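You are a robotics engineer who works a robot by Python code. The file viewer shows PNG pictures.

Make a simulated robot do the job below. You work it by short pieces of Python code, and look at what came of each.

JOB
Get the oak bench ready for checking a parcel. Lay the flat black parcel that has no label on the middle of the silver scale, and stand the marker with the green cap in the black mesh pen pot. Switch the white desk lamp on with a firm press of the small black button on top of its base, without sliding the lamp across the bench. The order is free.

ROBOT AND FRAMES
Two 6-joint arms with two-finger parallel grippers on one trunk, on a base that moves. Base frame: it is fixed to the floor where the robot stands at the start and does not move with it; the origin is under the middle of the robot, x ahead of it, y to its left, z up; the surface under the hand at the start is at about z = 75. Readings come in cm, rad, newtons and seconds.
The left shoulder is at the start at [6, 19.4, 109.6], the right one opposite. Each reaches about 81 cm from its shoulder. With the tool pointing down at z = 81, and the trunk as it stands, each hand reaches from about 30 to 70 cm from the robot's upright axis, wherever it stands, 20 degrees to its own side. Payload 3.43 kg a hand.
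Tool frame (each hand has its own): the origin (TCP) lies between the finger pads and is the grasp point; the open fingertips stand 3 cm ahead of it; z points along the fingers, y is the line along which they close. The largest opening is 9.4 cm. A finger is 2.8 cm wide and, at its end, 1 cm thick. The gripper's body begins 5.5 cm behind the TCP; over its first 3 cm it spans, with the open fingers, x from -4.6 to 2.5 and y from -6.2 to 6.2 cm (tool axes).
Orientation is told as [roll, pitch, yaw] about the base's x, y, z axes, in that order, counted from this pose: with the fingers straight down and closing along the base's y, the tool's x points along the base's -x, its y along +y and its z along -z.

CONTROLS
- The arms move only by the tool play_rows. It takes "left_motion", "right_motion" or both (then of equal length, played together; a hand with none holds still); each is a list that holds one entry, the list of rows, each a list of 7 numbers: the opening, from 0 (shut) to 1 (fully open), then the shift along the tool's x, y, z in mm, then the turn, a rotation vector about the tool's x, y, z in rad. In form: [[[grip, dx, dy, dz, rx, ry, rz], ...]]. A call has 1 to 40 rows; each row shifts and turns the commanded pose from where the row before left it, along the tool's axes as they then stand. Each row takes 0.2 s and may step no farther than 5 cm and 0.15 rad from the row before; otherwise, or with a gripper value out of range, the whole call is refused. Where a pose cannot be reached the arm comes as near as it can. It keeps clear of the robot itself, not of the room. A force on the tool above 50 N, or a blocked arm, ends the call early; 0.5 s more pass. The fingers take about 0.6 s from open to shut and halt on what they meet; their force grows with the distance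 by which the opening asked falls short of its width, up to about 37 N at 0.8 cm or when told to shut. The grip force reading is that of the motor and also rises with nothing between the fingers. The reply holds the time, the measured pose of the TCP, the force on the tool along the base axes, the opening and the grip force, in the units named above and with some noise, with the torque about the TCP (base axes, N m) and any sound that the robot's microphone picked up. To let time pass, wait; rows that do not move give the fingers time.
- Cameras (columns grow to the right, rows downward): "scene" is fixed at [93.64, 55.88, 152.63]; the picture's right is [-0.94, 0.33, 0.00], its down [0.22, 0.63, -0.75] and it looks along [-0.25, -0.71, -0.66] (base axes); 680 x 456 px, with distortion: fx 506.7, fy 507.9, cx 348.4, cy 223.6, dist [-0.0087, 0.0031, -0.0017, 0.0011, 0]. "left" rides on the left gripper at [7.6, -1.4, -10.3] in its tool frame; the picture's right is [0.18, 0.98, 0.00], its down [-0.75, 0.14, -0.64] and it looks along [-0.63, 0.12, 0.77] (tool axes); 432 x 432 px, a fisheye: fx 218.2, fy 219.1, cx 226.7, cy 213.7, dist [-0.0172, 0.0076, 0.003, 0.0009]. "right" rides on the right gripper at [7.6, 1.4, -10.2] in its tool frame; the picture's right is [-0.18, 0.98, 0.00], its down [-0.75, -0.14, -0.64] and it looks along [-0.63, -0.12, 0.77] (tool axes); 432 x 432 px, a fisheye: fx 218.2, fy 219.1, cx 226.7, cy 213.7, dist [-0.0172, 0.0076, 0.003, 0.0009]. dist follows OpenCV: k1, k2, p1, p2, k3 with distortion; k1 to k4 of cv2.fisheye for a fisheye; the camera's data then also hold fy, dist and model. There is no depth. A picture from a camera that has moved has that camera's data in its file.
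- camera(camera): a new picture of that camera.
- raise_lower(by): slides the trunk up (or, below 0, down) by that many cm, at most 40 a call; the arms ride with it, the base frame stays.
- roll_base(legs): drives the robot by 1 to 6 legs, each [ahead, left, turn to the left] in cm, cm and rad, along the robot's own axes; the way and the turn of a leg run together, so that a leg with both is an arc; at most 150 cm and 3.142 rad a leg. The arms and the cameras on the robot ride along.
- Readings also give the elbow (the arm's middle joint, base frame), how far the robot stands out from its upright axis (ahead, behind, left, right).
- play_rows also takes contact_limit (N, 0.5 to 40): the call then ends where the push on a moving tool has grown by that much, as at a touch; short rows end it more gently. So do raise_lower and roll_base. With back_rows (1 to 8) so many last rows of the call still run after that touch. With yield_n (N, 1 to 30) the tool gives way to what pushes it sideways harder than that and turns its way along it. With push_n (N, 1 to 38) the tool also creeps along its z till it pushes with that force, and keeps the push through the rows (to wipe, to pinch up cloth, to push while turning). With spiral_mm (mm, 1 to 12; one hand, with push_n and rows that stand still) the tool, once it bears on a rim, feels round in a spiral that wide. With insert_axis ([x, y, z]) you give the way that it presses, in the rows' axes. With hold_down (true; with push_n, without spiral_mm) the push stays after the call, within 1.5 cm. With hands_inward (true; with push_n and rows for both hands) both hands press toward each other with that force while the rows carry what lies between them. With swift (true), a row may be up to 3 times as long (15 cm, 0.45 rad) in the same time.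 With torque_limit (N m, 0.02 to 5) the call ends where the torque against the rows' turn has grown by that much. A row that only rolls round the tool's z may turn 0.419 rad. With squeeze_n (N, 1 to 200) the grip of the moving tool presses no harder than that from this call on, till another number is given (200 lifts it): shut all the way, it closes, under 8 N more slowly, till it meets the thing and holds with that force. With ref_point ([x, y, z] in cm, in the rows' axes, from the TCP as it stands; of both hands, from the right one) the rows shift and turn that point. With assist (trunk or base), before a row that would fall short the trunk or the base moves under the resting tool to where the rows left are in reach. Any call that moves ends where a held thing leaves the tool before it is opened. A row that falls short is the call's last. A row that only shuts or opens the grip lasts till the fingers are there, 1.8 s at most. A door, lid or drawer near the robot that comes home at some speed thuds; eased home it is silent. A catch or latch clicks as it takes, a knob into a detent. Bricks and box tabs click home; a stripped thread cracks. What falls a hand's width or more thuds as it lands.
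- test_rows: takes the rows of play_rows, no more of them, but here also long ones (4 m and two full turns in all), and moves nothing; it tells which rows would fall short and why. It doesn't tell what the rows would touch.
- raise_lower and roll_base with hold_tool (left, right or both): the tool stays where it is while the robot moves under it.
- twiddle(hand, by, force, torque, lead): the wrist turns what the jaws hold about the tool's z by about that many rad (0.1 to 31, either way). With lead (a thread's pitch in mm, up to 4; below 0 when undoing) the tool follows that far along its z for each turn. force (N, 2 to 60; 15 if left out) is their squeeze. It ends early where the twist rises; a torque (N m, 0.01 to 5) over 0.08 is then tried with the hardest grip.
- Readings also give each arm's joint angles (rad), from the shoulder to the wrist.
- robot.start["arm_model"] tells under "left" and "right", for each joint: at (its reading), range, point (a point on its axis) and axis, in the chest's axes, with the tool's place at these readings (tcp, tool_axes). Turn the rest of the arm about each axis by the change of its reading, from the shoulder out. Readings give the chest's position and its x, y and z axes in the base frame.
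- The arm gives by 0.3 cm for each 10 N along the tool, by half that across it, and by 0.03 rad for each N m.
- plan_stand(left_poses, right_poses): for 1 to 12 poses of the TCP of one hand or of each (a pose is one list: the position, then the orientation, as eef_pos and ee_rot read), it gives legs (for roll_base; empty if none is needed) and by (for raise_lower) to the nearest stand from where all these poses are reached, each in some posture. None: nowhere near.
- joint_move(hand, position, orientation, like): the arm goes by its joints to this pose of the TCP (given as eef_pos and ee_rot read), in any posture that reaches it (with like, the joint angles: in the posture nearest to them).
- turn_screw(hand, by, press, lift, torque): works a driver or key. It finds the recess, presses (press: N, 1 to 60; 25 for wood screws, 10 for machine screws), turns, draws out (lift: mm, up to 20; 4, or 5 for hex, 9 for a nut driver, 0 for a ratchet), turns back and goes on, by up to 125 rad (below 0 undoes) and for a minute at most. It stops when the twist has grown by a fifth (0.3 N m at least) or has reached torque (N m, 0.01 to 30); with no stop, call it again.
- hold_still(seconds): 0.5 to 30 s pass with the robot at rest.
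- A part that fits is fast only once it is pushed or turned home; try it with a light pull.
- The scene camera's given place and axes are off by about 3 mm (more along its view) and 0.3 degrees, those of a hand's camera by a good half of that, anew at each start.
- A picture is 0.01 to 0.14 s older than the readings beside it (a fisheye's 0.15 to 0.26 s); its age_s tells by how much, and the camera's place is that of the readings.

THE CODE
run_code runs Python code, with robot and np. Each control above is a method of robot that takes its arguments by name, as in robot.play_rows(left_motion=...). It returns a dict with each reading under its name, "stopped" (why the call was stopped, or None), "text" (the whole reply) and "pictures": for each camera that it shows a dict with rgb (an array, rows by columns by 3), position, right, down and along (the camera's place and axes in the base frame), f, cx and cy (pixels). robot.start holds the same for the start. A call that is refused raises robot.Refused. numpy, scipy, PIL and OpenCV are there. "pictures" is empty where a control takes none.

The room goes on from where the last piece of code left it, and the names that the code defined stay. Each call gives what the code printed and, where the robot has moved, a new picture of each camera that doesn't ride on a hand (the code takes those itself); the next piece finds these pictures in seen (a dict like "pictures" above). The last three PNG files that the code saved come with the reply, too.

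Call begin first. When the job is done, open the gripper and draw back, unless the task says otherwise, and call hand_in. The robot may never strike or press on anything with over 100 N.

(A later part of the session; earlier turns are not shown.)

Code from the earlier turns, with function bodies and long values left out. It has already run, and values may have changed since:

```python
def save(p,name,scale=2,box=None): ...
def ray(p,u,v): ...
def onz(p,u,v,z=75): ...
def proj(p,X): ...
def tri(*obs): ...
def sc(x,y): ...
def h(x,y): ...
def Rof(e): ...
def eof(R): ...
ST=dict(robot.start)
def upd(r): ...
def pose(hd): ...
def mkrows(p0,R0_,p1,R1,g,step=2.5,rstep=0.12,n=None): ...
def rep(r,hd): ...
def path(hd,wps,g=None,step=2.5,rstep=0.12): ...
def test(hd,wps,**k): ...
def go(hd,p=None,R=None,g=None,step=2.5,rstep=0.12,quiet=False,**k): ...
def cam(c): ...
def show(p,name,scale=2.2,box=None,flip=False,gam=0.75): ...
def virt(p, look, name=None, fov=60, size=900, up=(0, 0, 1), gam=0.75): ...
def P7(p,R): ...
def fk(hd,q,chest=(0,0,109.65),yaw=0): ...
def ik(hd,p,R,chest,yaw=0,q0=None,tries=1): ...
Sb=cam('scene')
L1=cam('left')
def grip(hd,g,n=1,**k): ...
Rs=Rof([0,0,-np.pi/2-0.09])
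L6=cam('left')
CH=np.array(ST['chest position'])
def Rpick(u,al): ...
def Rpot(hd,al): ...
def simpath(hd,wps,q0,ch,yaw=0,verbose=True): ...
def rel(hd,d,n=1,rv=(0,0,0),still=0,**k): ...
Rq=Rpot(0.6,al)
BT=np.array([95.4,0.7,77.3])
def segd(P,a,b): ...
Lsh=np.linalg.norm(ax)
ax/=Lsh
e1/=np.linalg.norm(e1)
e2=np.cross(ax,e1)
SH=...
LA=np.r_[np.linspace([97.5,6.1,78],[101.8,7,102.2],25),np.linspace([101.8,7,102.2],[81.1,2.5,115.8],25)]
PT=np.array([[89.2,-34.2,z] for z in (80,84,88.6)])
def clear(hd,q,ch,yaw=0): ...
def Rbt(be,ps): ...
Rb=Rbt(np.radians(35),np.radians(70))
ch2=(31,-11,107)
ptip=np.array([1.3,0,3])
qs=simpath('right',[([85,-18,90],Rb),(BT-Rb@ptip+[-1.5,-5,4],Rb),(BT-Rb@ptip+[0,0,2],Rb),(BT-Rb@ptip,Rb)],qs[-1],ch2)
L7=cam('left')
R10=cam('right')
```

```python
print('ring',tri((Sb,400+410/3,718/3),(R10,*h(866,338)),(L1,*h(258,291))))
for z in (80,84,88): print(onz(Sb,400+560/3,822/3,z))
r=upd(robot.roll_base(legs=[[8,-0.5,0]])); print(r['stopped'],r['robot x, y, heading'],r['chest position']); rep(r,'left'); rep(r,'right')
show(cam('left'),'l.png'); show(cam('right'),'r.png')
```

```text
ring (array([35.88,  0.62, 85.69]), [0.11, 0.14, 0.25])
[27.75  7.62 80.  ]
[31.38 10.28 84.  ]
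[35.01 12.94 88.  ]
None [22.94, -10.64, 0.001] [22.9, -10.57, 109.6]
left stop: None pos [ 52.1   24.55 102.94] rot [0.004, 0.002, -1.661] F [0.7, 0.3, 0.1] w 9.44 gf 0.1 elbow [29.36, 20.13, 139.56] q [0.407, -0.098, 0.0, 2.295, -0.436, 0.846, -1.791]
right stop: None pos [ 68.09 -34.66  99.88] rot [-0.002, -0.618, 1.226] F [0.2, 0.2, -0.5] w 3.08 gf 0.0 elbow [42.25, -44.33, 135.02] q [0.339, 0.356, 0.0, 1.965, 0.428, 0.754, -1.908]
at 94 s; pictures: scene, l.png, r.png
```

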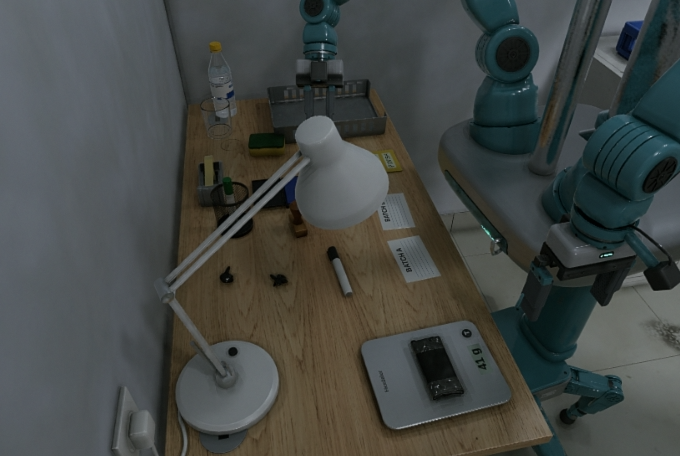

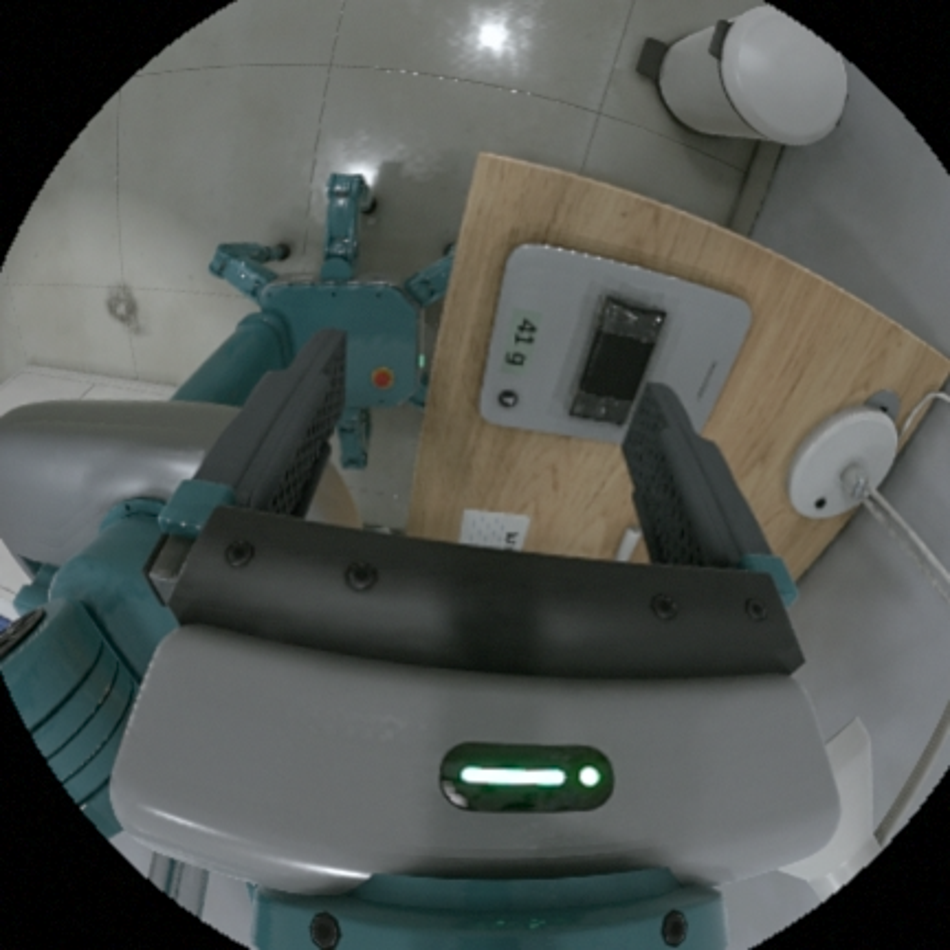

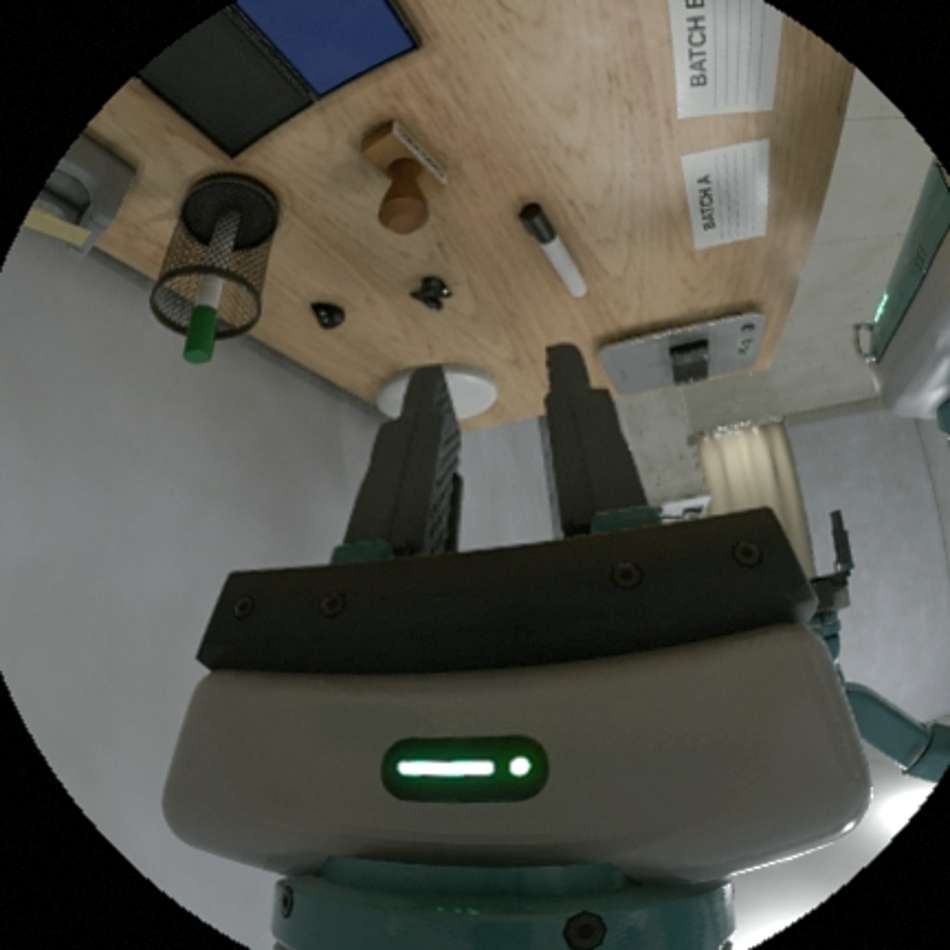

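```python
r=upd(robot.roll_base(legs=[[8.1,-0.3,0]])); print(r['stopped'],r['robot x, y, heading'],r['chest position']); rep(r,'left'); rep(r,'right')
CH=np.array(ST['chest position'])
grip('right',0,n=3,squeeze_n=15)
wps=[([79,-22,95],Rb),([87,-14,88],Rb),(BT-Rb@ptip+[-1.5,-5,4],Rb),(BT-Rb@ptip+[0,0,2],Rb),(BT-Rb@ptip-[0,0,1],Rb)]
qs=simpath('right',wps,ST['right_joint angles'],CH)
print(np.min([clear('right',q,CH) for q in qs],0))
test('right',wps)
```

```text
stopped in leg 1: the robot was blocked (the scanner: something stands in the base's way); the commanded pose is now the measured one [27.88, -10.82, 0.001] [27.73, -10.78, 109.57]
left stop: stopped in leg 1: the robot was blocked (the scanner: something stands in the base's way); the commanded pose is now the measured one pos [ 56.83  24.42 102.96] rot [0.004, 0.003, -1.661] F [0.2, -0.6, 0.7] w 9.44 gf 0.0 elbow [34.1, 19.78, 139.53] q [0.407, -0.098, 0.0, 2.295, -0.436, 0.846, -1.791]
right stop: stopped in leg 1: the robot was blocked (the scanner: something stands in the base's way); the commanded pose is now the measured one pos [ 72.9  -34.83  99.9 ] rot [-0.004, -0.617, 1.231] F [0.0, 1.0, -0.4] w 3.08 gf 0.0 elbow [47.14, -44.26, 134.92] q [0.339, 0.356, 0.0, 1.965, 0.428, 0.754, -1.908]
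right stop: None pos [ 72.91 -34.84  99.89] rot [-0.002, -0.617, 1.231] F [0.0, 1.3, 0.7] w 0.0 gf 12.1 elbow [47.14, -44.26, 134.92] q [0.339, 0.354, 0.0, 1.967, 0.429, 0.754, -1.908]
[ 79. -22.  95.] q [ 0.05  0.63  0.    1.87  0.51  0.5  -1.74] maxstep 0.05 err 0.00 minq5 0.50 elbow [ 55.43 -39.24 131.38] wrist [ 74.98 -33.06 111.79]
[ 87. -14.  88.] q [-0.07  1.02  0.    1.44  0.46  0.5  -1.58] maxstep 0.09 err 0.00 minq5 0.48 elbow [ 62.73 -33.08 122.95] wrist [ 82.98 -25.05 104.79]
[93.68 -4.92 84.5 ] q [-0.19  1.43  0.    0.77  0.28  0.72 -1.26] maxstep 0.19 err 0.00 minq5 0.52 elbow [ 65.23 -24.97 112.54] wrist [ 89.66 -15.97 101.3 ]
[95.18  0.08 82.5 ] q [-0.25  1.73  0.    0.23  0.21  0.91 -1.12] maxstep 0.28 err 0.75 minq5 0.78 elbow [ 63.67 -20.11 104.1 ] wrist [ 90.15 -11.17  99.25]
[95.18  0.08 79.5 ] q [-0.23  1.78  0.    0.23  0.23  0.85 -1.15] maxstep 0.03 err 1.20 minq5 0.85 elbow [ 63.35 -20.16 102.52] wrist [ 89.56 -11.27  96.28]
[5.81 3.53 5.49 9.35]
right hand would fall short: row 12, 13 (row 12: the arm is stretched; short by 1.9 cm and 0.0 rad; no clear posture reaches the last pose from here; it does with the base 10.0 cm ahead and 0.0 to the left; it does with the tool turned by [0.244, -0.419, -0.209] rad about the base axes; with assist the robot looks for a place from which the rows are in reach)
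at 101 s; pictures: scene
```

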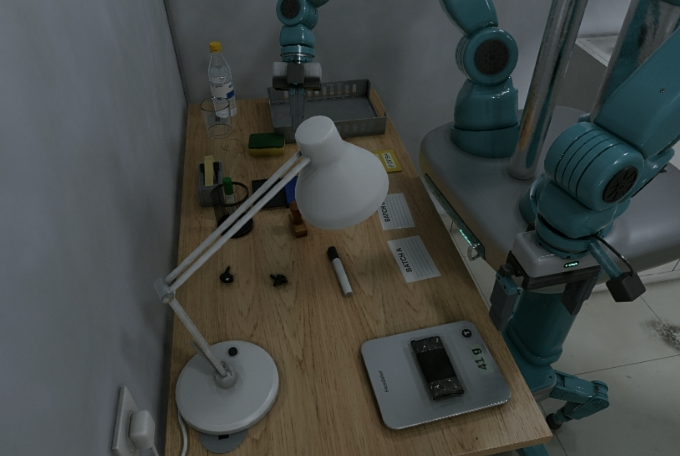

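```python
for cz in (109.6,107.5,106.5):
    ch=(CH[0],CH[1],cz)
    for be in (35,40,45,50):
        for ps in (50,55,60,65):
            R=Rbt(np.radians(be),np.radians(ps)); p=BT-R@ptip
            q,e=ik('right',p-[0,0,1.0],R,ch,q0=[0,1.2,0,0.9,0.3,0.6,-1.0])
            q2,e2_=ik('right',p+[0,0,2],R,ch,q0=q)
            if e<0.05 and e2_<0.05 and q[3]>0.45: print(cz,be,ps,q,clear('right',q,ch),clear('right',q2,ch))
show(cam('left'),'l.png'); show(cam('right'),'r.png')
```

```text
109.6 35 50 [-0.28  1.62  0.    0.62  0.05  0.5  -0.7 ] [ 4.87  2.91 16.79 11.1 ] [ 3.16  3.23 17.99 11.1 ]
109.6 35 55 [-0.27  1.67  0.    0.51  0.12  0.6  -0.84] [ 5.6   2.91 16.05 10.83] [ 3.84  3.23 17.27 10.83]
109.6 40 50 [-0.26  1.56  0.    0.79  0.27  0.34 -0.93] [ 5.84  3.11 15.58 11.43] [ 4.26  3.42 16.69 11.43]
109.6 40 55 [-0.24  1.59  0.    0.7   0.33  0.44 -1.06] [ 6.53  3.11 14.73 11.12] [ 5.    3.43 15.87 11.12]
109.6 40 60 [-0.23  1.64  0.    0.58  0.35  0.56 -1.14] [ 7.26  3.12 13.95 10.79] [ 5.71  3.43 15.12 10.79]
109.6 45 50 [-0.23  1.53  0.    0.9   0.72  0.23 -1.39] [ 7.05  3.3  14.37 11.75] [ 5.51  3.62 15.35 11.75]
109.6 45 55 [-0.22  1.56  0.    0.82  0.67  0.34 -1.41] [ 7.76  3.31 13.38 11.39] [ 6.28  3.63 14.4  11.39]
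109.6 45 60 [-0.2   1.6   0.    0.71  0.61  0.46 -1.42] [ 8.46  3.32 12.5  11.01] [ 7.01  3.63 13.56 11.01]
109.6 45 65 [-0.18  1.66  0.    0.56  0.55  0.61 -1.41] [ 9.23  3.32 11.73 10.62] [ 7.71  3.63 12.83 10.62]
109.6 50 50 [-0.21  1.52  0.    0.97  1.37  0.23 -2.05] [ 8.37  3.48 13.24 12.05] [ 6.84  3.81 14.06 12.05]
109.6 50 55 [-0.19  1.54  0.    0.9   1.09  0.32 -1.85] [ 9.09  3.5  12.12 11.65] [ 7.63  3.82 12.98 11.65]
109.6 50 60 [-0.17  1.58  0.    0.8   0.92  0.43 -1.74] [ 9.81  3.51 11.11 11.23] [ 8.38  3.83 12.02 11.23]
109.6 50 65 [-0.16  1.63  0.    0.65  0.78  0.56 -1.66] [10.54  3.52 10.25 10.79] [ 9.09  3.83 11.21 10.79]
107.5 35 50 [-0.29  1.56  0.    0.69  0.04  0.5  -0.68] [ 4.96  2.91 16.73 11.1 ] [ 3.27  3.23 17.93 11.1 ]
107.5 35 55 [-0.28  1.59  0.    0.6   0.12  0.59 -0.83] [ 5.63  2.91 15.99 10.83] [ 3.95  3.23 17.21 10.83]
107.5 35 60 [-0.27  1.65  0.    0.45  0.16  0.71 -0.94] [ 6.4   2.91 15.29 10.55] [ 4.63  3.23 16.53 10.55]
107.5 40 50 [-0.27  1.5   0.    0.84  0.25  0.34 -0.9 ] [ 5.97  3.11 15.54 11.43] [ 4.39  3.42 16.65 11.43]
107.5 40 55 [-0.25  1.53  0.    0.77  0.32  0.43 -1.04] [ 6.64  3.11 14.68 11.12] [ 5.13  3.43 15.83 11.12]
107.5 40 60 [-0.24  1.57  0.    0.66  0.35  0.55 -1.13] [ 7.33  3.12 13.9  10.79] [ 5.83  3.43 15.08 10.79]
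107.5 40 65 [-0.23  1.64  0.    0.5   0.35  0.69 -1.2 ] [ 8.12  3.12 13.2  10.44] [ 6.52  3.43 14.4  10.44]
107.5 45 50 [-0.25  1.47  0.    0.95  0.69  0.23 -1.35] [ 7.18  3.3  14.34 11.75] [ 5.64  3.62 15.33 11.75]
107.5 45 55 [-0.23  1.5   0.    0.88  0.65  0.34 -1.38] [ 7.88  3.31 13.35 11.39] [ 6.41  3.63 14.38 11.39]
107.5 45 60 [-0.21  1.53  0.    0.78  0.61  0.46 -1.4 ] [ 8.57  3.32 12.46 11.01] [ 7.14  3.63 13.54 11.01]
107.5 45 65 [-0.2   1.58  0.    0.65  0.56  0.59 -1.42] [ 9.28  3.32 11.68 10.62] [ 7.84  3.63 12.8  10.62]
107.5 50 50 [-0.22  1.46  0.    1.03  1.35  0.22 -2.02] [ 8.5   3.48 13.21 12.05] [ 6.97  3.81 14.05 12.05]
107.5 50 55 [-0.2   1.48  0.    0.96  1.09  0.31 -1.83] [ 9.22  3.5  12.09 11.65] [ 7.75  3.82 12.97 11.65]
107.5 50 60 [-0.18  1.52  0.    0.86  0.92  0.42 -1.73] [ 9.92  3.51 11.08 11.23] [ 8.51  3.83 12.01 11.23]
107.5 50 65 [-0.17  1.56  0.    0.74  0.79  0.55 -1.66] [10.62  3.52 10.21 10.79] [ 9.22  3.83 11.18 10.79]
106.5 35 50 [-0.3   1.53  0.    0.71  0.04  0.5  -0.67] [ 5.02  2.91 16.7  11.1 ] [ 3.32  3.23 17.9  11.1 ]
106.5 35 55 [-0.29  1.56  0.    0.63  0.11  0.58 -0.82] [ 5.68  2.91 15.96 10.83] [ 4.    3.23 17.18 10.83]
106.5 35 60 [-0.27  1.62  0.    0.5   0.16  0.7  -0.93] [ 6.4   2.91 15.26 10.55] [ 4.68  3.23 16.49 10.55]
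106.5 40 50 [-0.28  1.48  0.    0.86  0.24  0.34 -0.88] [ 6.04  3.11 15.52 11.43] [ 4.46  3.42 16.63 11.43]
106.5 40 55 [-0.26  1.5   0.    0.79  0.31  0.43 -1.03] [ 6.71  3.11 14.66 11.12] [ 5.2   3.43 15.81 11.12]
106.5 40 60 [-0.25  1.54  0.    0.69  0.34  0.54 -1.13] [ 7.39  3.12 13.87 10.79] [ 5.9   3.43 15.05 10.79]
106.5 40 65 [-0.23  1.6   0.    0.55  0.35  0.68 -1.19] [ 8.14  3.12 13.17 10.44] [ 6.58  3.43 14.37 10.44]
106.5 45 50 [-0.25  1.45  0.    0.97  0.67  0.23 -1.32] [ 7.25  3.3  14.32 11.75] [ 5.7   3.62 15.32 11.75]
106.5 45 55 [-0.24  1.47  0.    0.9   0.64  0.34 -1.37] [ 7.95  3.31 13.33 11.39] [ 6.47  3.63 14.37 11.39]
106.5 45 60 [-0.22  1.5   0.    0.81  0.6   0.45 -1.39] [ 8.64  3.32 12.44 11.01] [ 7.21  3.63 13.52 11.01]
106.5 45 65 [-0.2   1.55  0.    0.69  0.56  0.58 -1.41] [ 9.34  3.32 11.66 10.62] [ 7.9   3.63 12.78 10.62]
106.5 50 50 [-0.23  1.44  0.    1.05  1.33  0.22 -2.  ] [ 8.57  3.48 13.2  12.05] [ 7.03  3.81 14.04 12.05]
106.5 50 55 [-0.21  1.46  0.    0.98  1.08  0.31 -1.82] [ 9.28  3.5  12.08 11.65] [ 7.82  3.82 12.96 11.65]
106.5 50 60 [-0.19  1.49  0.    0.89  0.91  0.42 -1.72] [ 9.98  3.51 11.07 11.23] [ 8.58  3.83 12.   11.23]
106.5 50 65 [-0.17  1.53  0.    0.77  0.79  0.54 -1.66] [10.68  3.52 10.19 10.79] [ 9.28  3.83 11.17 10.79]
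at 101 s; pictures: l.png, r.png
```

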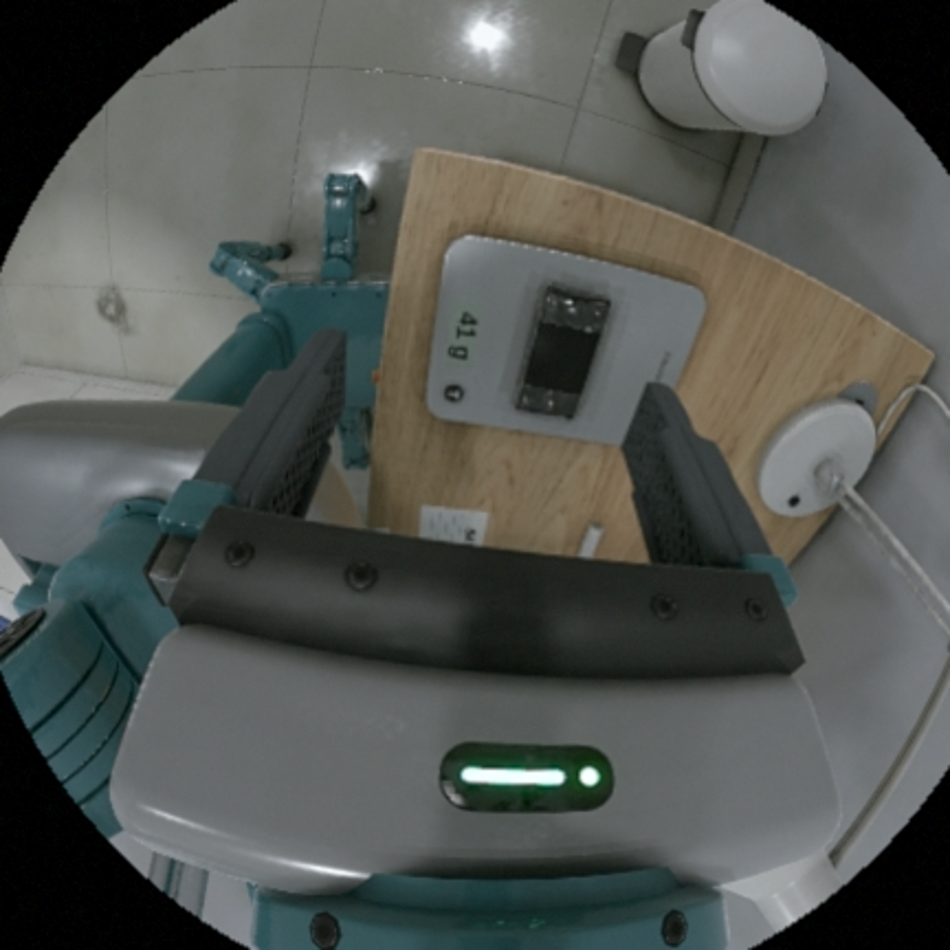

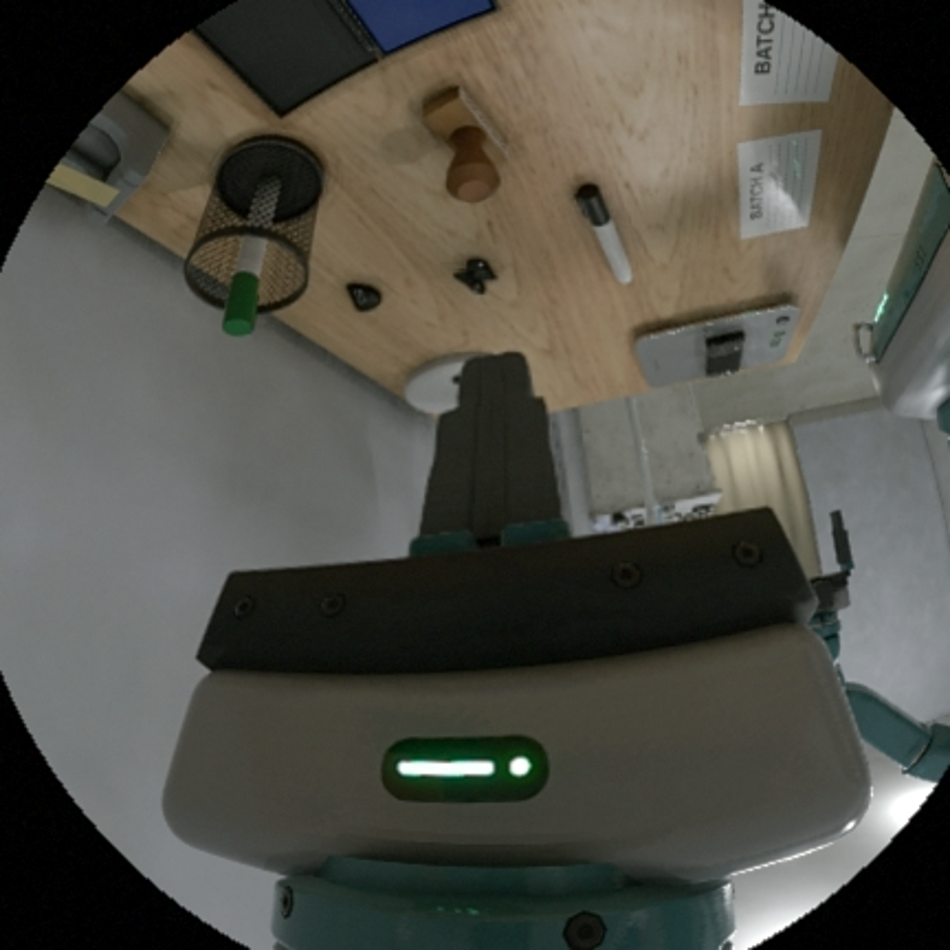

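```python
Rb=Rbt(np.radians(40),np.radians(55)); fb=np.array([np.cos(np.radians(55)),np.sin(np.radians(55)),0])
PB=BT-Rb@ptip
wps=[([79,-22,94],Rb),([87,-13,86],Rb),(PB-4*fb+[0,0,3],Rb),(PB+[0,0,1.5],Rb),(PB-[0,0,1.2],Rb)]
qs=simpath('right',wps,ST['right_joint angles'],CH)
print(np.min([clear('right',q,CH) for q in qs],0))
t=test('right',wps)
if 'every row' in t['text']:
    go('right',*wps[0],step=2); go('right',*wps[1],step=1.5)
    robot.hold_still(seconds=0.5)
    R11=cam('right'); show(R11,'r1.png')
    go('right',*wps[2],step=1,contact_limit=4)
    robot.hold_still(seconds=0.5)
    R12=cam('right'); show(R12,'r2.png')
    V12=virt(R12,BT,'v.png',fov=40)
```

```text
[ 79. -22.  94.] q [ 0.06  0.61  0.    2.03  1.13  0.29 -2.15] maxstep 0.18 err 0.00 minq5 0.29 elbow [ 54.91 -39.71 131.69] wrist [ 71.44 -32.8  109.7 ]
[ 87. -13.  86.] q [-0.07  1.03  0.    1.6   1.12  0.23 -2.03] maxstep 0.09 err 0.00 minq5 0.23 elbow [ 62.81 -32.8  122.84] wrist [ 79.44 -23.8  101.7 ]
[92.57 -3.34 83.43] q [-0.22  1.34  0.    1.11  0.51  0.31 -1.26] maxstep 0.16 err 0.00 minq5 0.23 elbow [ 64.77 -25.04 115.74] wrist [ 85.02 -14.14  99.14]
[94.87 -0.06 81.93] q [-0.26  1.52  0.    0.78  0.32  0.43 -1.03] maxstep 0.18 err 0.00 minq5 0.36 elbow [ 64.69 -21.95 110.68] wrist [ 87.31 -10.86  97.64]
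[94.87 -0.06 79.23] q [-0.24  1.6   0.    0.7   0.33  0.44 -1.06] maxstep 0.04 err 0.00 minq5 0.43 elbow [ 64.58 -21.6  108.07] wrist [ 87.31 -10.86  94.94]
[ 5.23  3.09  6.84 11.12]
every row is in reach
right stop: None pos [ 79.24 -21.84  94.11] rot [0.008, -0.7, 0.959] F [0.2, -0.3, -0.3] w 0.0 gf 12.2 elbow [54.9, -39.81, 131.74] q [0.061, 0.618, 0.0, 2.016, 1.094, 0.291, -2.117]
right stop: None pos [ 86.79 -13.43  85.96] rot [0.0, -0.699, 0.953] F [0.2, -0.5, -0.3] w 0.0 gf 12.4 elbow [62.58, -33.04, 122.89] q [-0.066, 1.026, 0.0, 1.621, 1.173, 0.223, -2.079]
right stop: None pos [92.63 -3.18 83.36] rot [-0.01, -0.701, 0.969] F [-0.9, 0.7, -0.1] w 0.0 gf 11.9 elbow [64.46, -24.94, 115.71] q [-0.223, 1.339, 0.0, 1.108, 0.506, 0.297, -1.267]
at 111 s; pictures: scene, r1.png, r2.png, v.png
```

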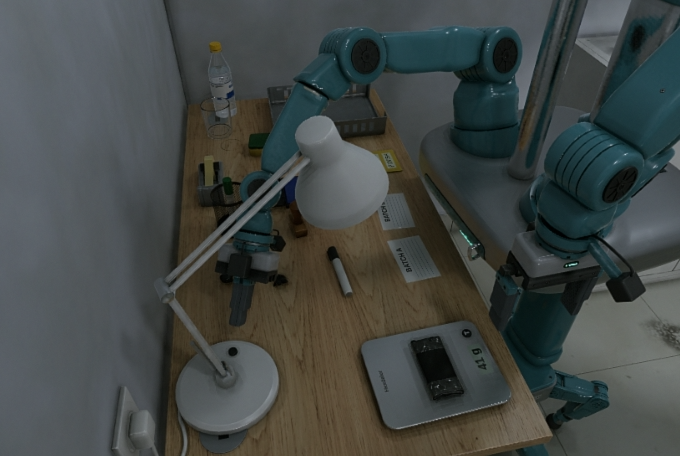

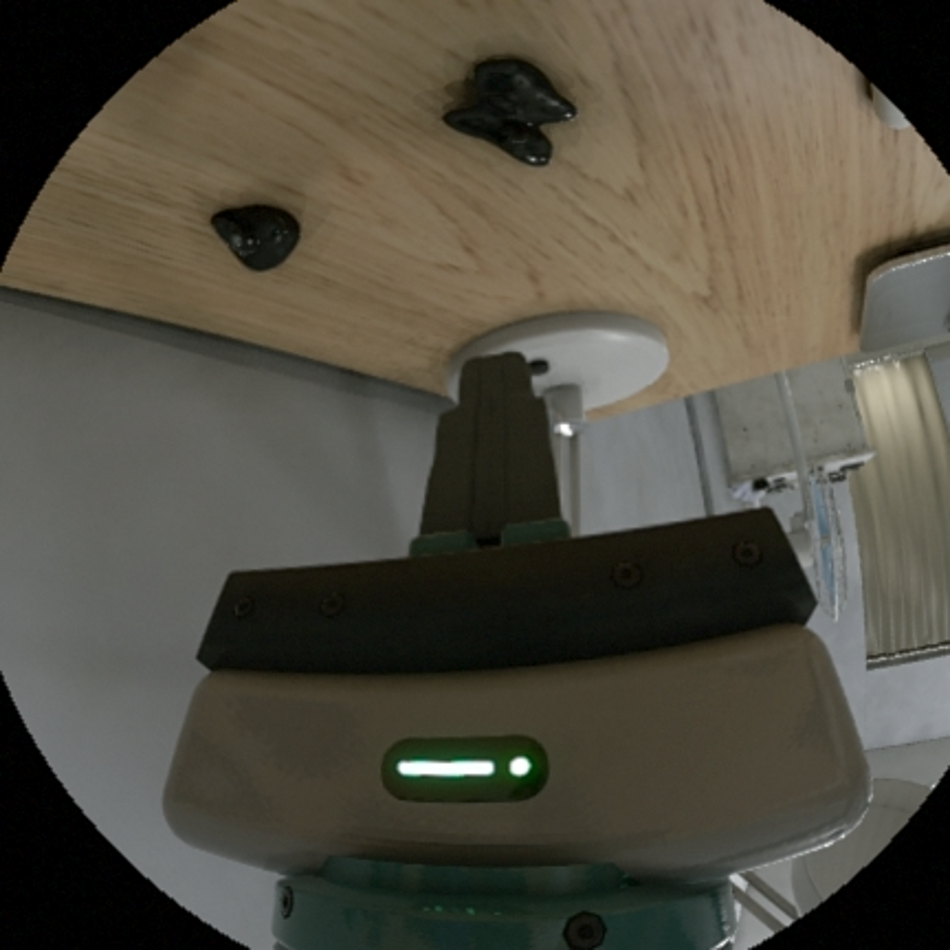

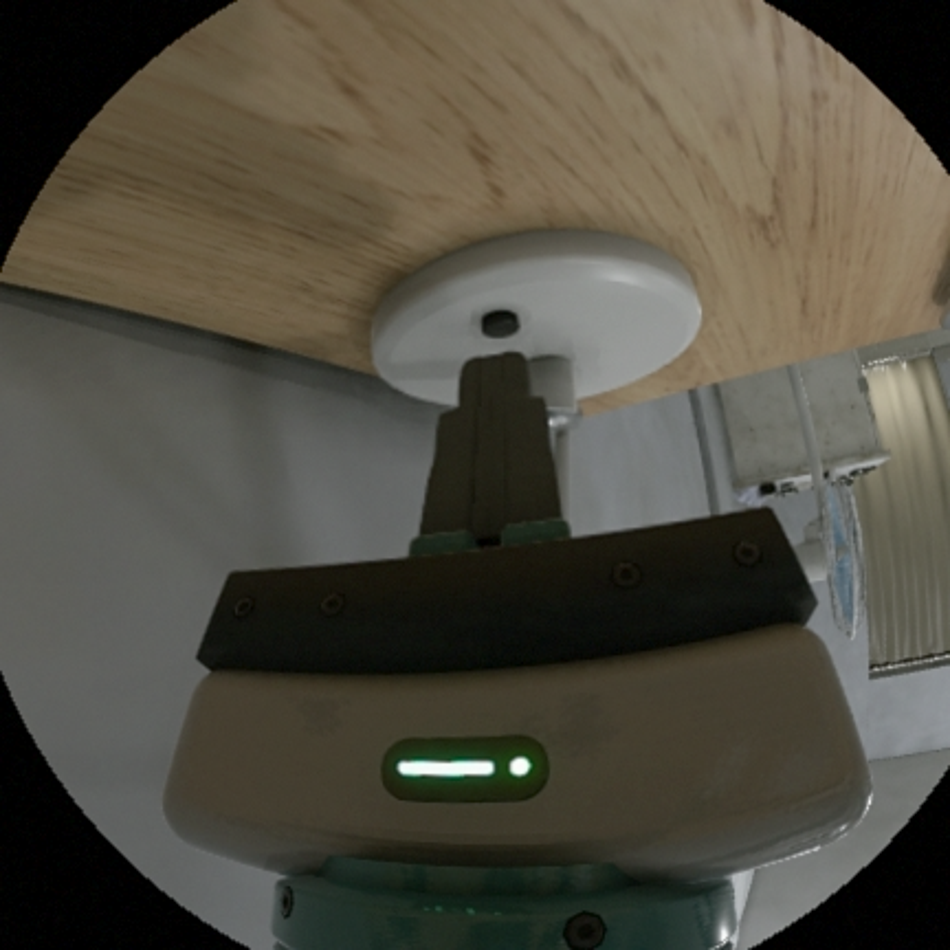

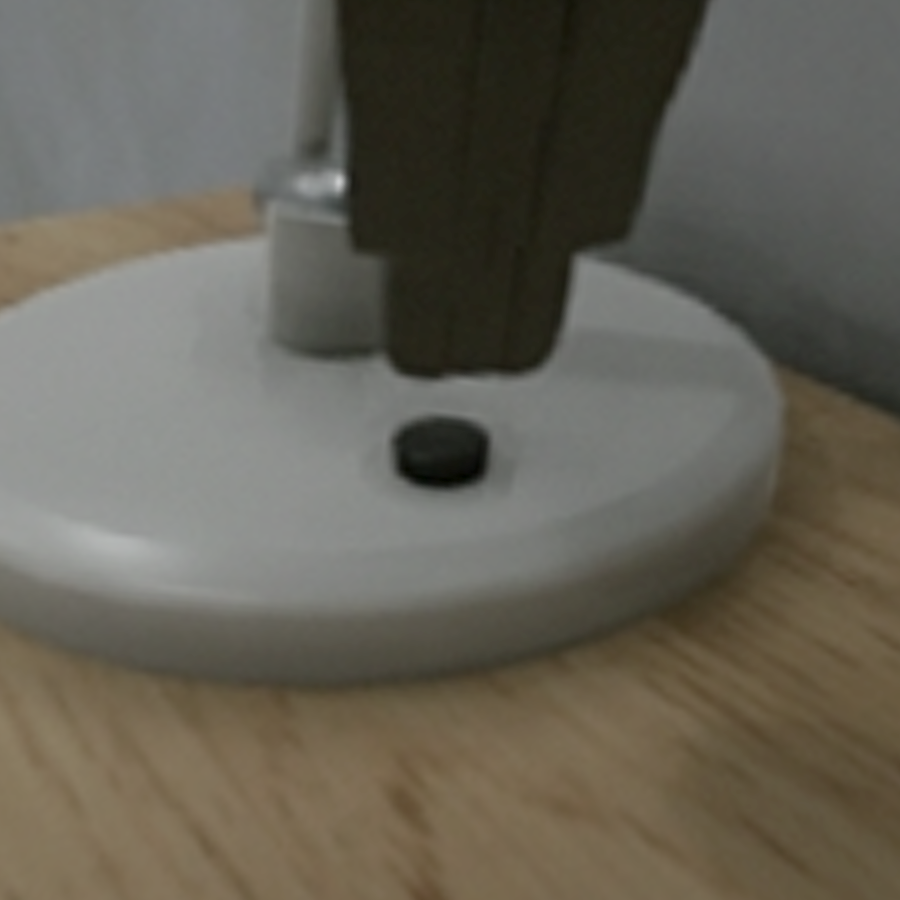

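```python
p,R=pose('right')
print('tip pred',proj(V12,p+R@[1.4,0,3]),proj(V12,p+R@[1.2,0,3]),proj(V12,p+R@[1.0,0,3]))
L8=cam('left'); V13=virt(L8,BT,'v13.png',fov=24)
S=cam('scene'); V14=virt(S,BT,'v14.png',fov=14)
print(tri((V12,441,440),(L7,*h(858,507)),(L6,*h(866,528))))
for z in (77.0,77.2,77.4): print(onz(V12,441,440,z))
print(proj(V14,p+R@[1.3,0,3]),proj(V14,p+R@[-1.3,0,3]))
```

```text
tip pred [477.88 386.9 ] [476.47 371.76] [475.07 356.78]
(array([95.07,  0.8 , 77.12]), [0.41, 0.37, 0.13])
[95.89  1.51 77.  ]
[95.64  1.21 77.2 ]
[95.39  0.91 77.4 ]
[541.22 284.56] [495.91 292.51]
at 111 s; pictures: v13.png, v14.png
```

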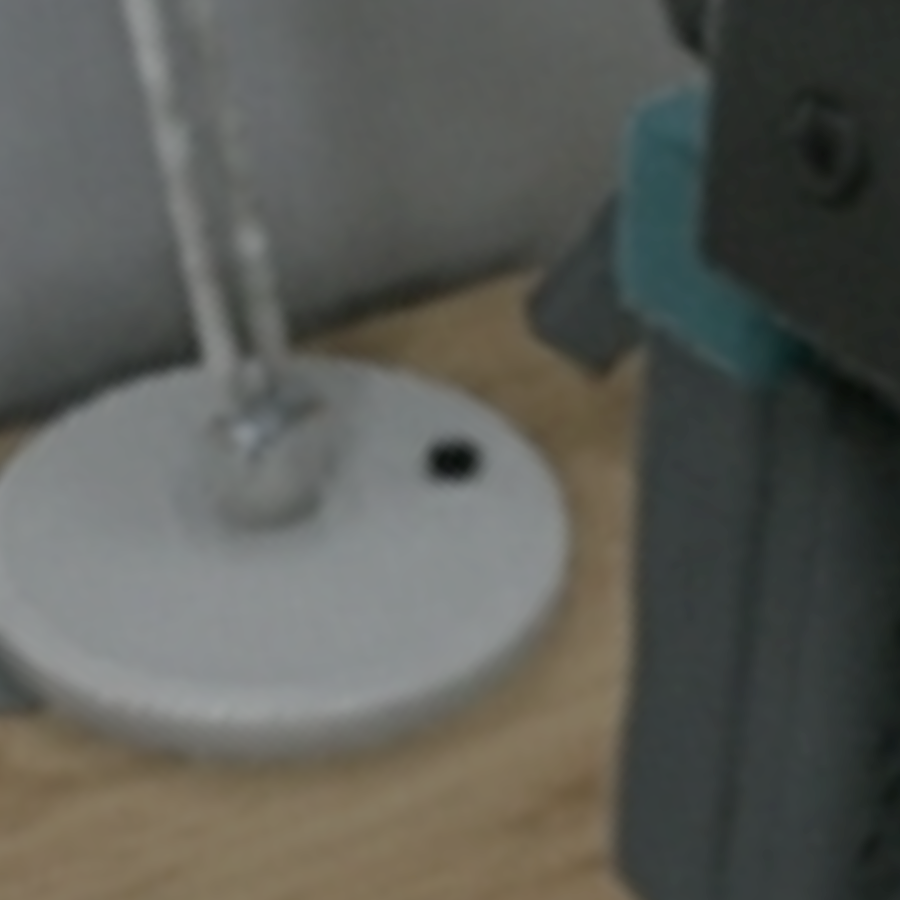

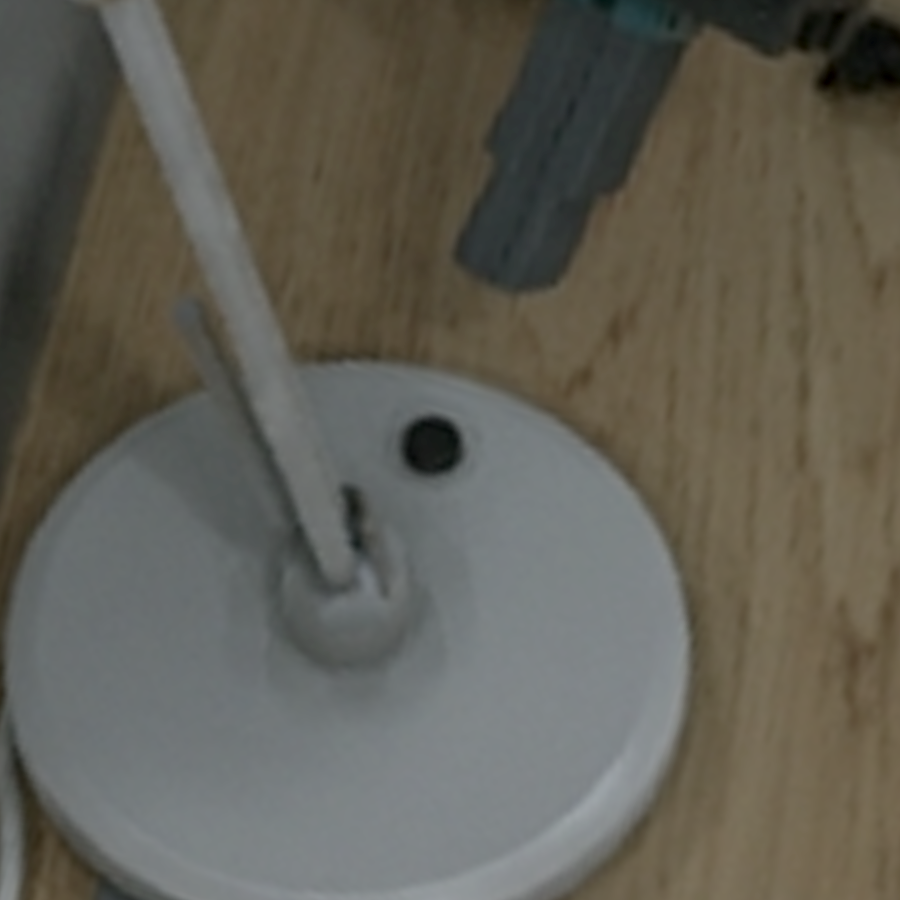

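```python
B_,rb=tri((V12,441,440),(V13,453,455),(V14,433,441))
T_,rt=tri((V12,473,375),(V13,607,368),(V14,523,283))
print(B_,rb,T_,rt,'model tip',p+R@[1.25,0,3],'offset',B_-T_, 'button in model',p+R@[1.25,0,3]+B_-T_)
BT2=p+R@[1.25,0,3]+B_-T_
d=B_-T_+[0,0,1.0]
rel('right',[d[0]*0.6,d[1]*0.6,d[2]*0.4],n=4,contact_limit=4)
rel('right',[d[0]*0.4,d[1]*0.4,d[2]*0.6],n=4,still=3,contact_limit=4)
def views():
    a=virt(cam('right'),BT,'v.png',fov=30);b=virt(cam('left'),BT,'v13.png',fov=20);c=virt(cam('scene'),BT,'v14.png',fov=12);return a,b,c
Va,Vb,Vc=views()
p,R=pose('right');print(p+R@[1.25,0,3])
```

```text
[95.5   0.69 77.35] [0.23, 0.28, 0.39] [93.17 -2.67 80.14] [0.29, 0.49, 0.49] model tip [93.21 -2.39 80.26] offset [ 2.32  3.36 -2.78] button in model [95.53  0.97 77.48]
right stop: None pos [94.   -1.25 82.58] rot [-0.011, -0.7, 0.966] F [-0.6, 0.7, -1.3] w 0.0 gf 12.0 elbow [64.93, -23.11, 113.1] q [-0.248, 1.438, 0.0, 0.923, 0.377, 0.367, -1.112]
right stop: None pos [95.12  0.09 81.66] rot [-0.011, -0.7, 0.966] F [-0.4, 0.3, 0.7] w 0.0 gf 12.1 elbow [64.68, -21.97, 109.91] q [-0.258, 1.539, 0.0, 0.744, 0.305, 0.438, -1.025]
[95.7   0.87 78.56]
at 115 s; pictures: scene, v.png, v13.png, v14.png
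```

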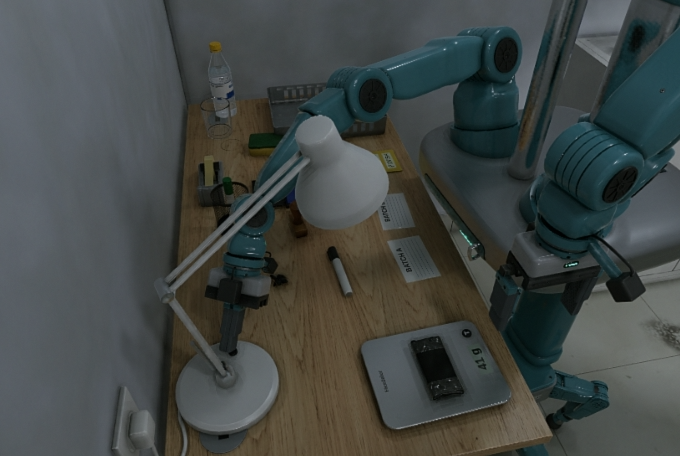

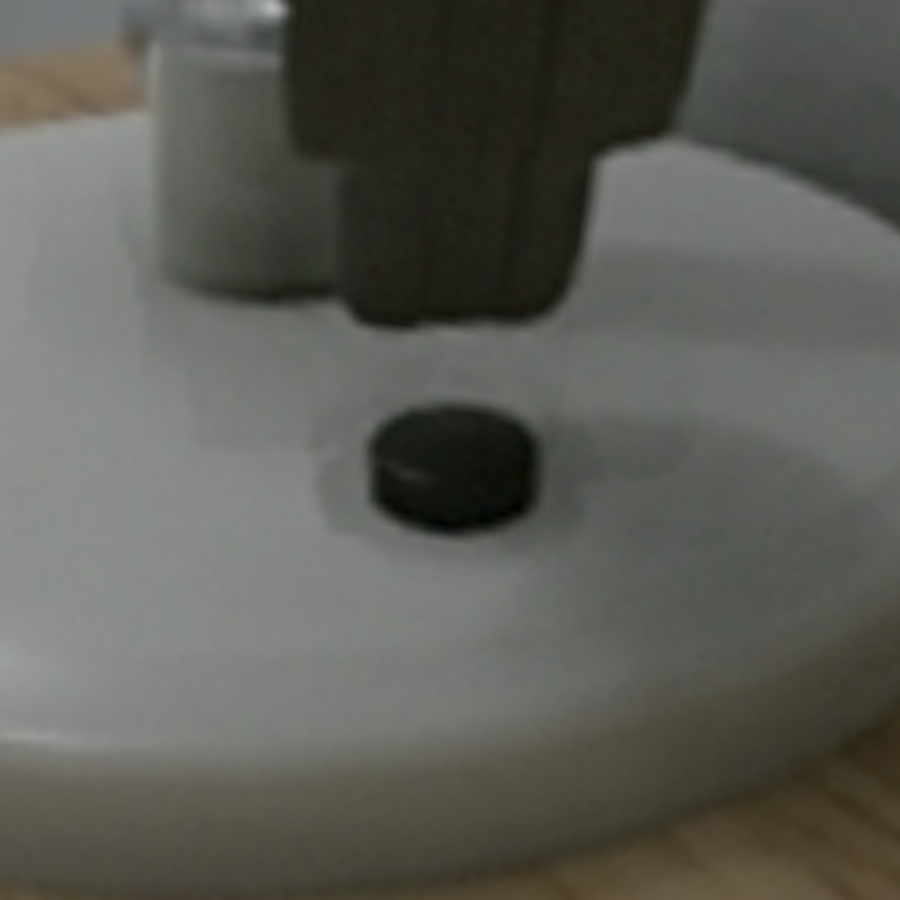

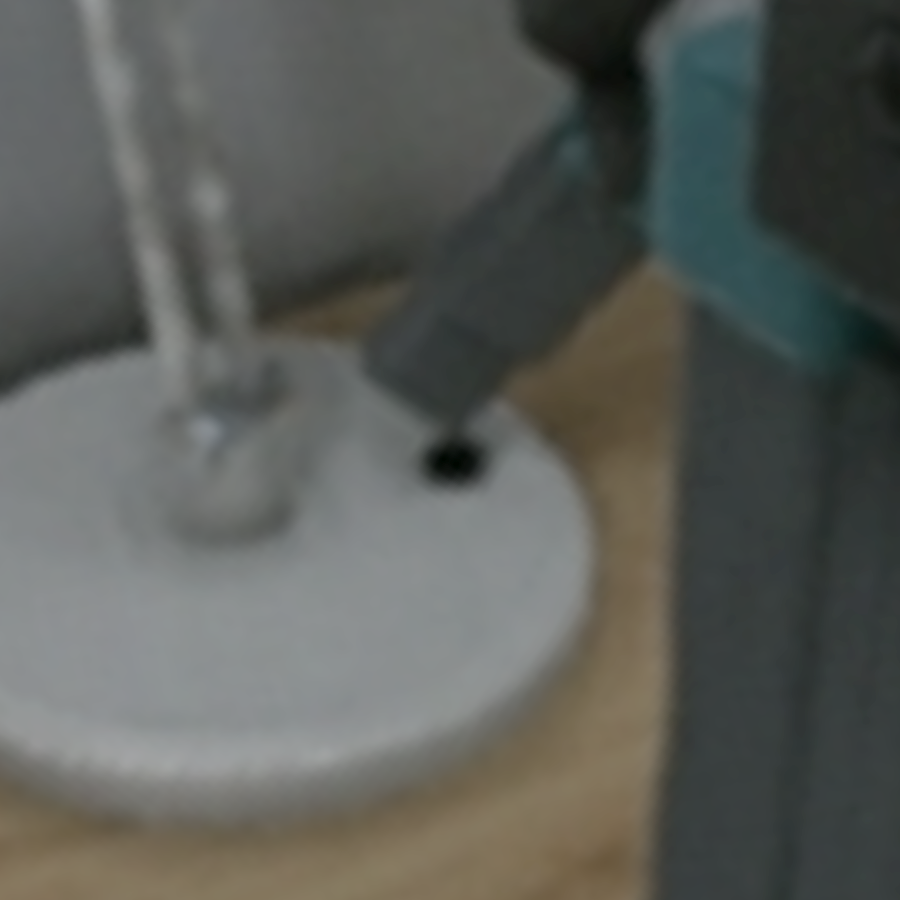

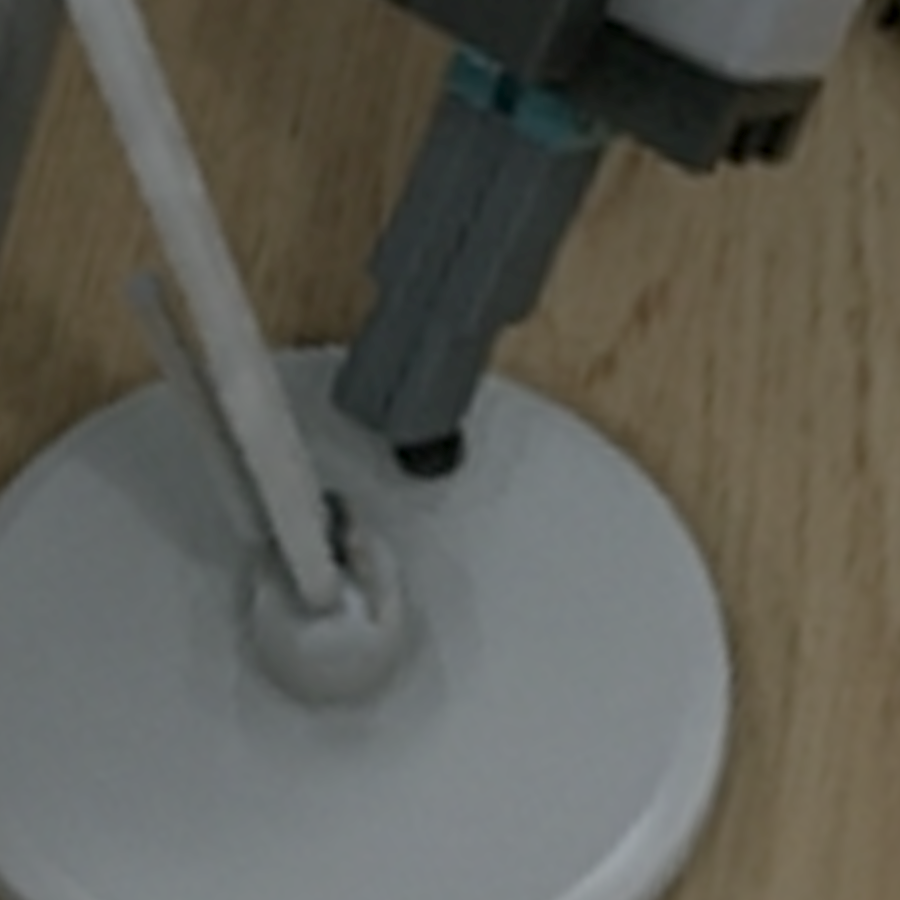

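```python
r=rel('right',[-0.05,0,-1.4],n=14,contact_limit=2)
print(r['text'])
Va,Vb,Vc=views()
p,R=pose('right');print(p+R@[1.25,0,3])
```

```text
right stop: stopped in row 13 (right hand): the force on the tool changed by as much as was asked; the commanded pose now lies on the row's line, as far along as the tool got pos [95.02  0.14 80.45] rot [-0.01, -0.703, 0.967] F [0.1, 0.2, 1.3] w 0.0 gf 11.6 elbow [64.65, -21.66, 108.94] q [-0.25, 1.571, 0.0, 0.714, 0.316, 0.438, -1.042]
time: 117.8
left_eef_pos: [56.84, 24.4, 102.96]
left_ee_rot: [0.002, 0.003, -1.661]
left_ft_force: [-0.5, 0.4, -0.4]
left_ft_torque: [0.02, -0.01, -0.01]
left_grip_width: 9.44
left_gripper_force: 0.0
left_joint angles: [0.407, -0.098, 0.0, 2.295, -0.436, 0.846, -1.791]
left_elbow: [34.1, 19.78, 139.53]
right_eef_pos: [95.02, 0.14, 80.45]
right_ee_rot: [-0.01, -0.703, 0.967]
right_ft_force: [0.1, 0.2, 1.3]
right_ft_torque: [0.03, 0.01, -0.02]
right_grip_width: 0.0
right_gripper_force: 11.6
right_joint angles: [-0.25, 1.571, 0.0, 0.714, 0.316, 0.438, -1.042]
right_elbow: [64.65, -21.66, 108.94]
right joints allow a turn about the tool's z of: [4.014, -1.92]
trunk travel left (down, up): [-52.5, 6.5]
robot x, y, heading: [27.88, -10.82, 0.001]
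stands out: [70.3, 30.4, 45.6, 35.5]
chest position: [27.73, -10.8, 109.57]
chest axes: [[1.0, 0.0001, 0.0002], [-0.0001, 1.0, 0.0], [-0.0002, 0.0, 1.0]]
heard: click
stops so far: 1
stopped in row 13 (right hand): the force on the tool changed by as much as was asked; the commanded pose now lies on the row's line, as far along as the tool got
[95.6   0.93 77.35]
at 118 s; pictures: scene, v.png, v13.png, v14.png
```

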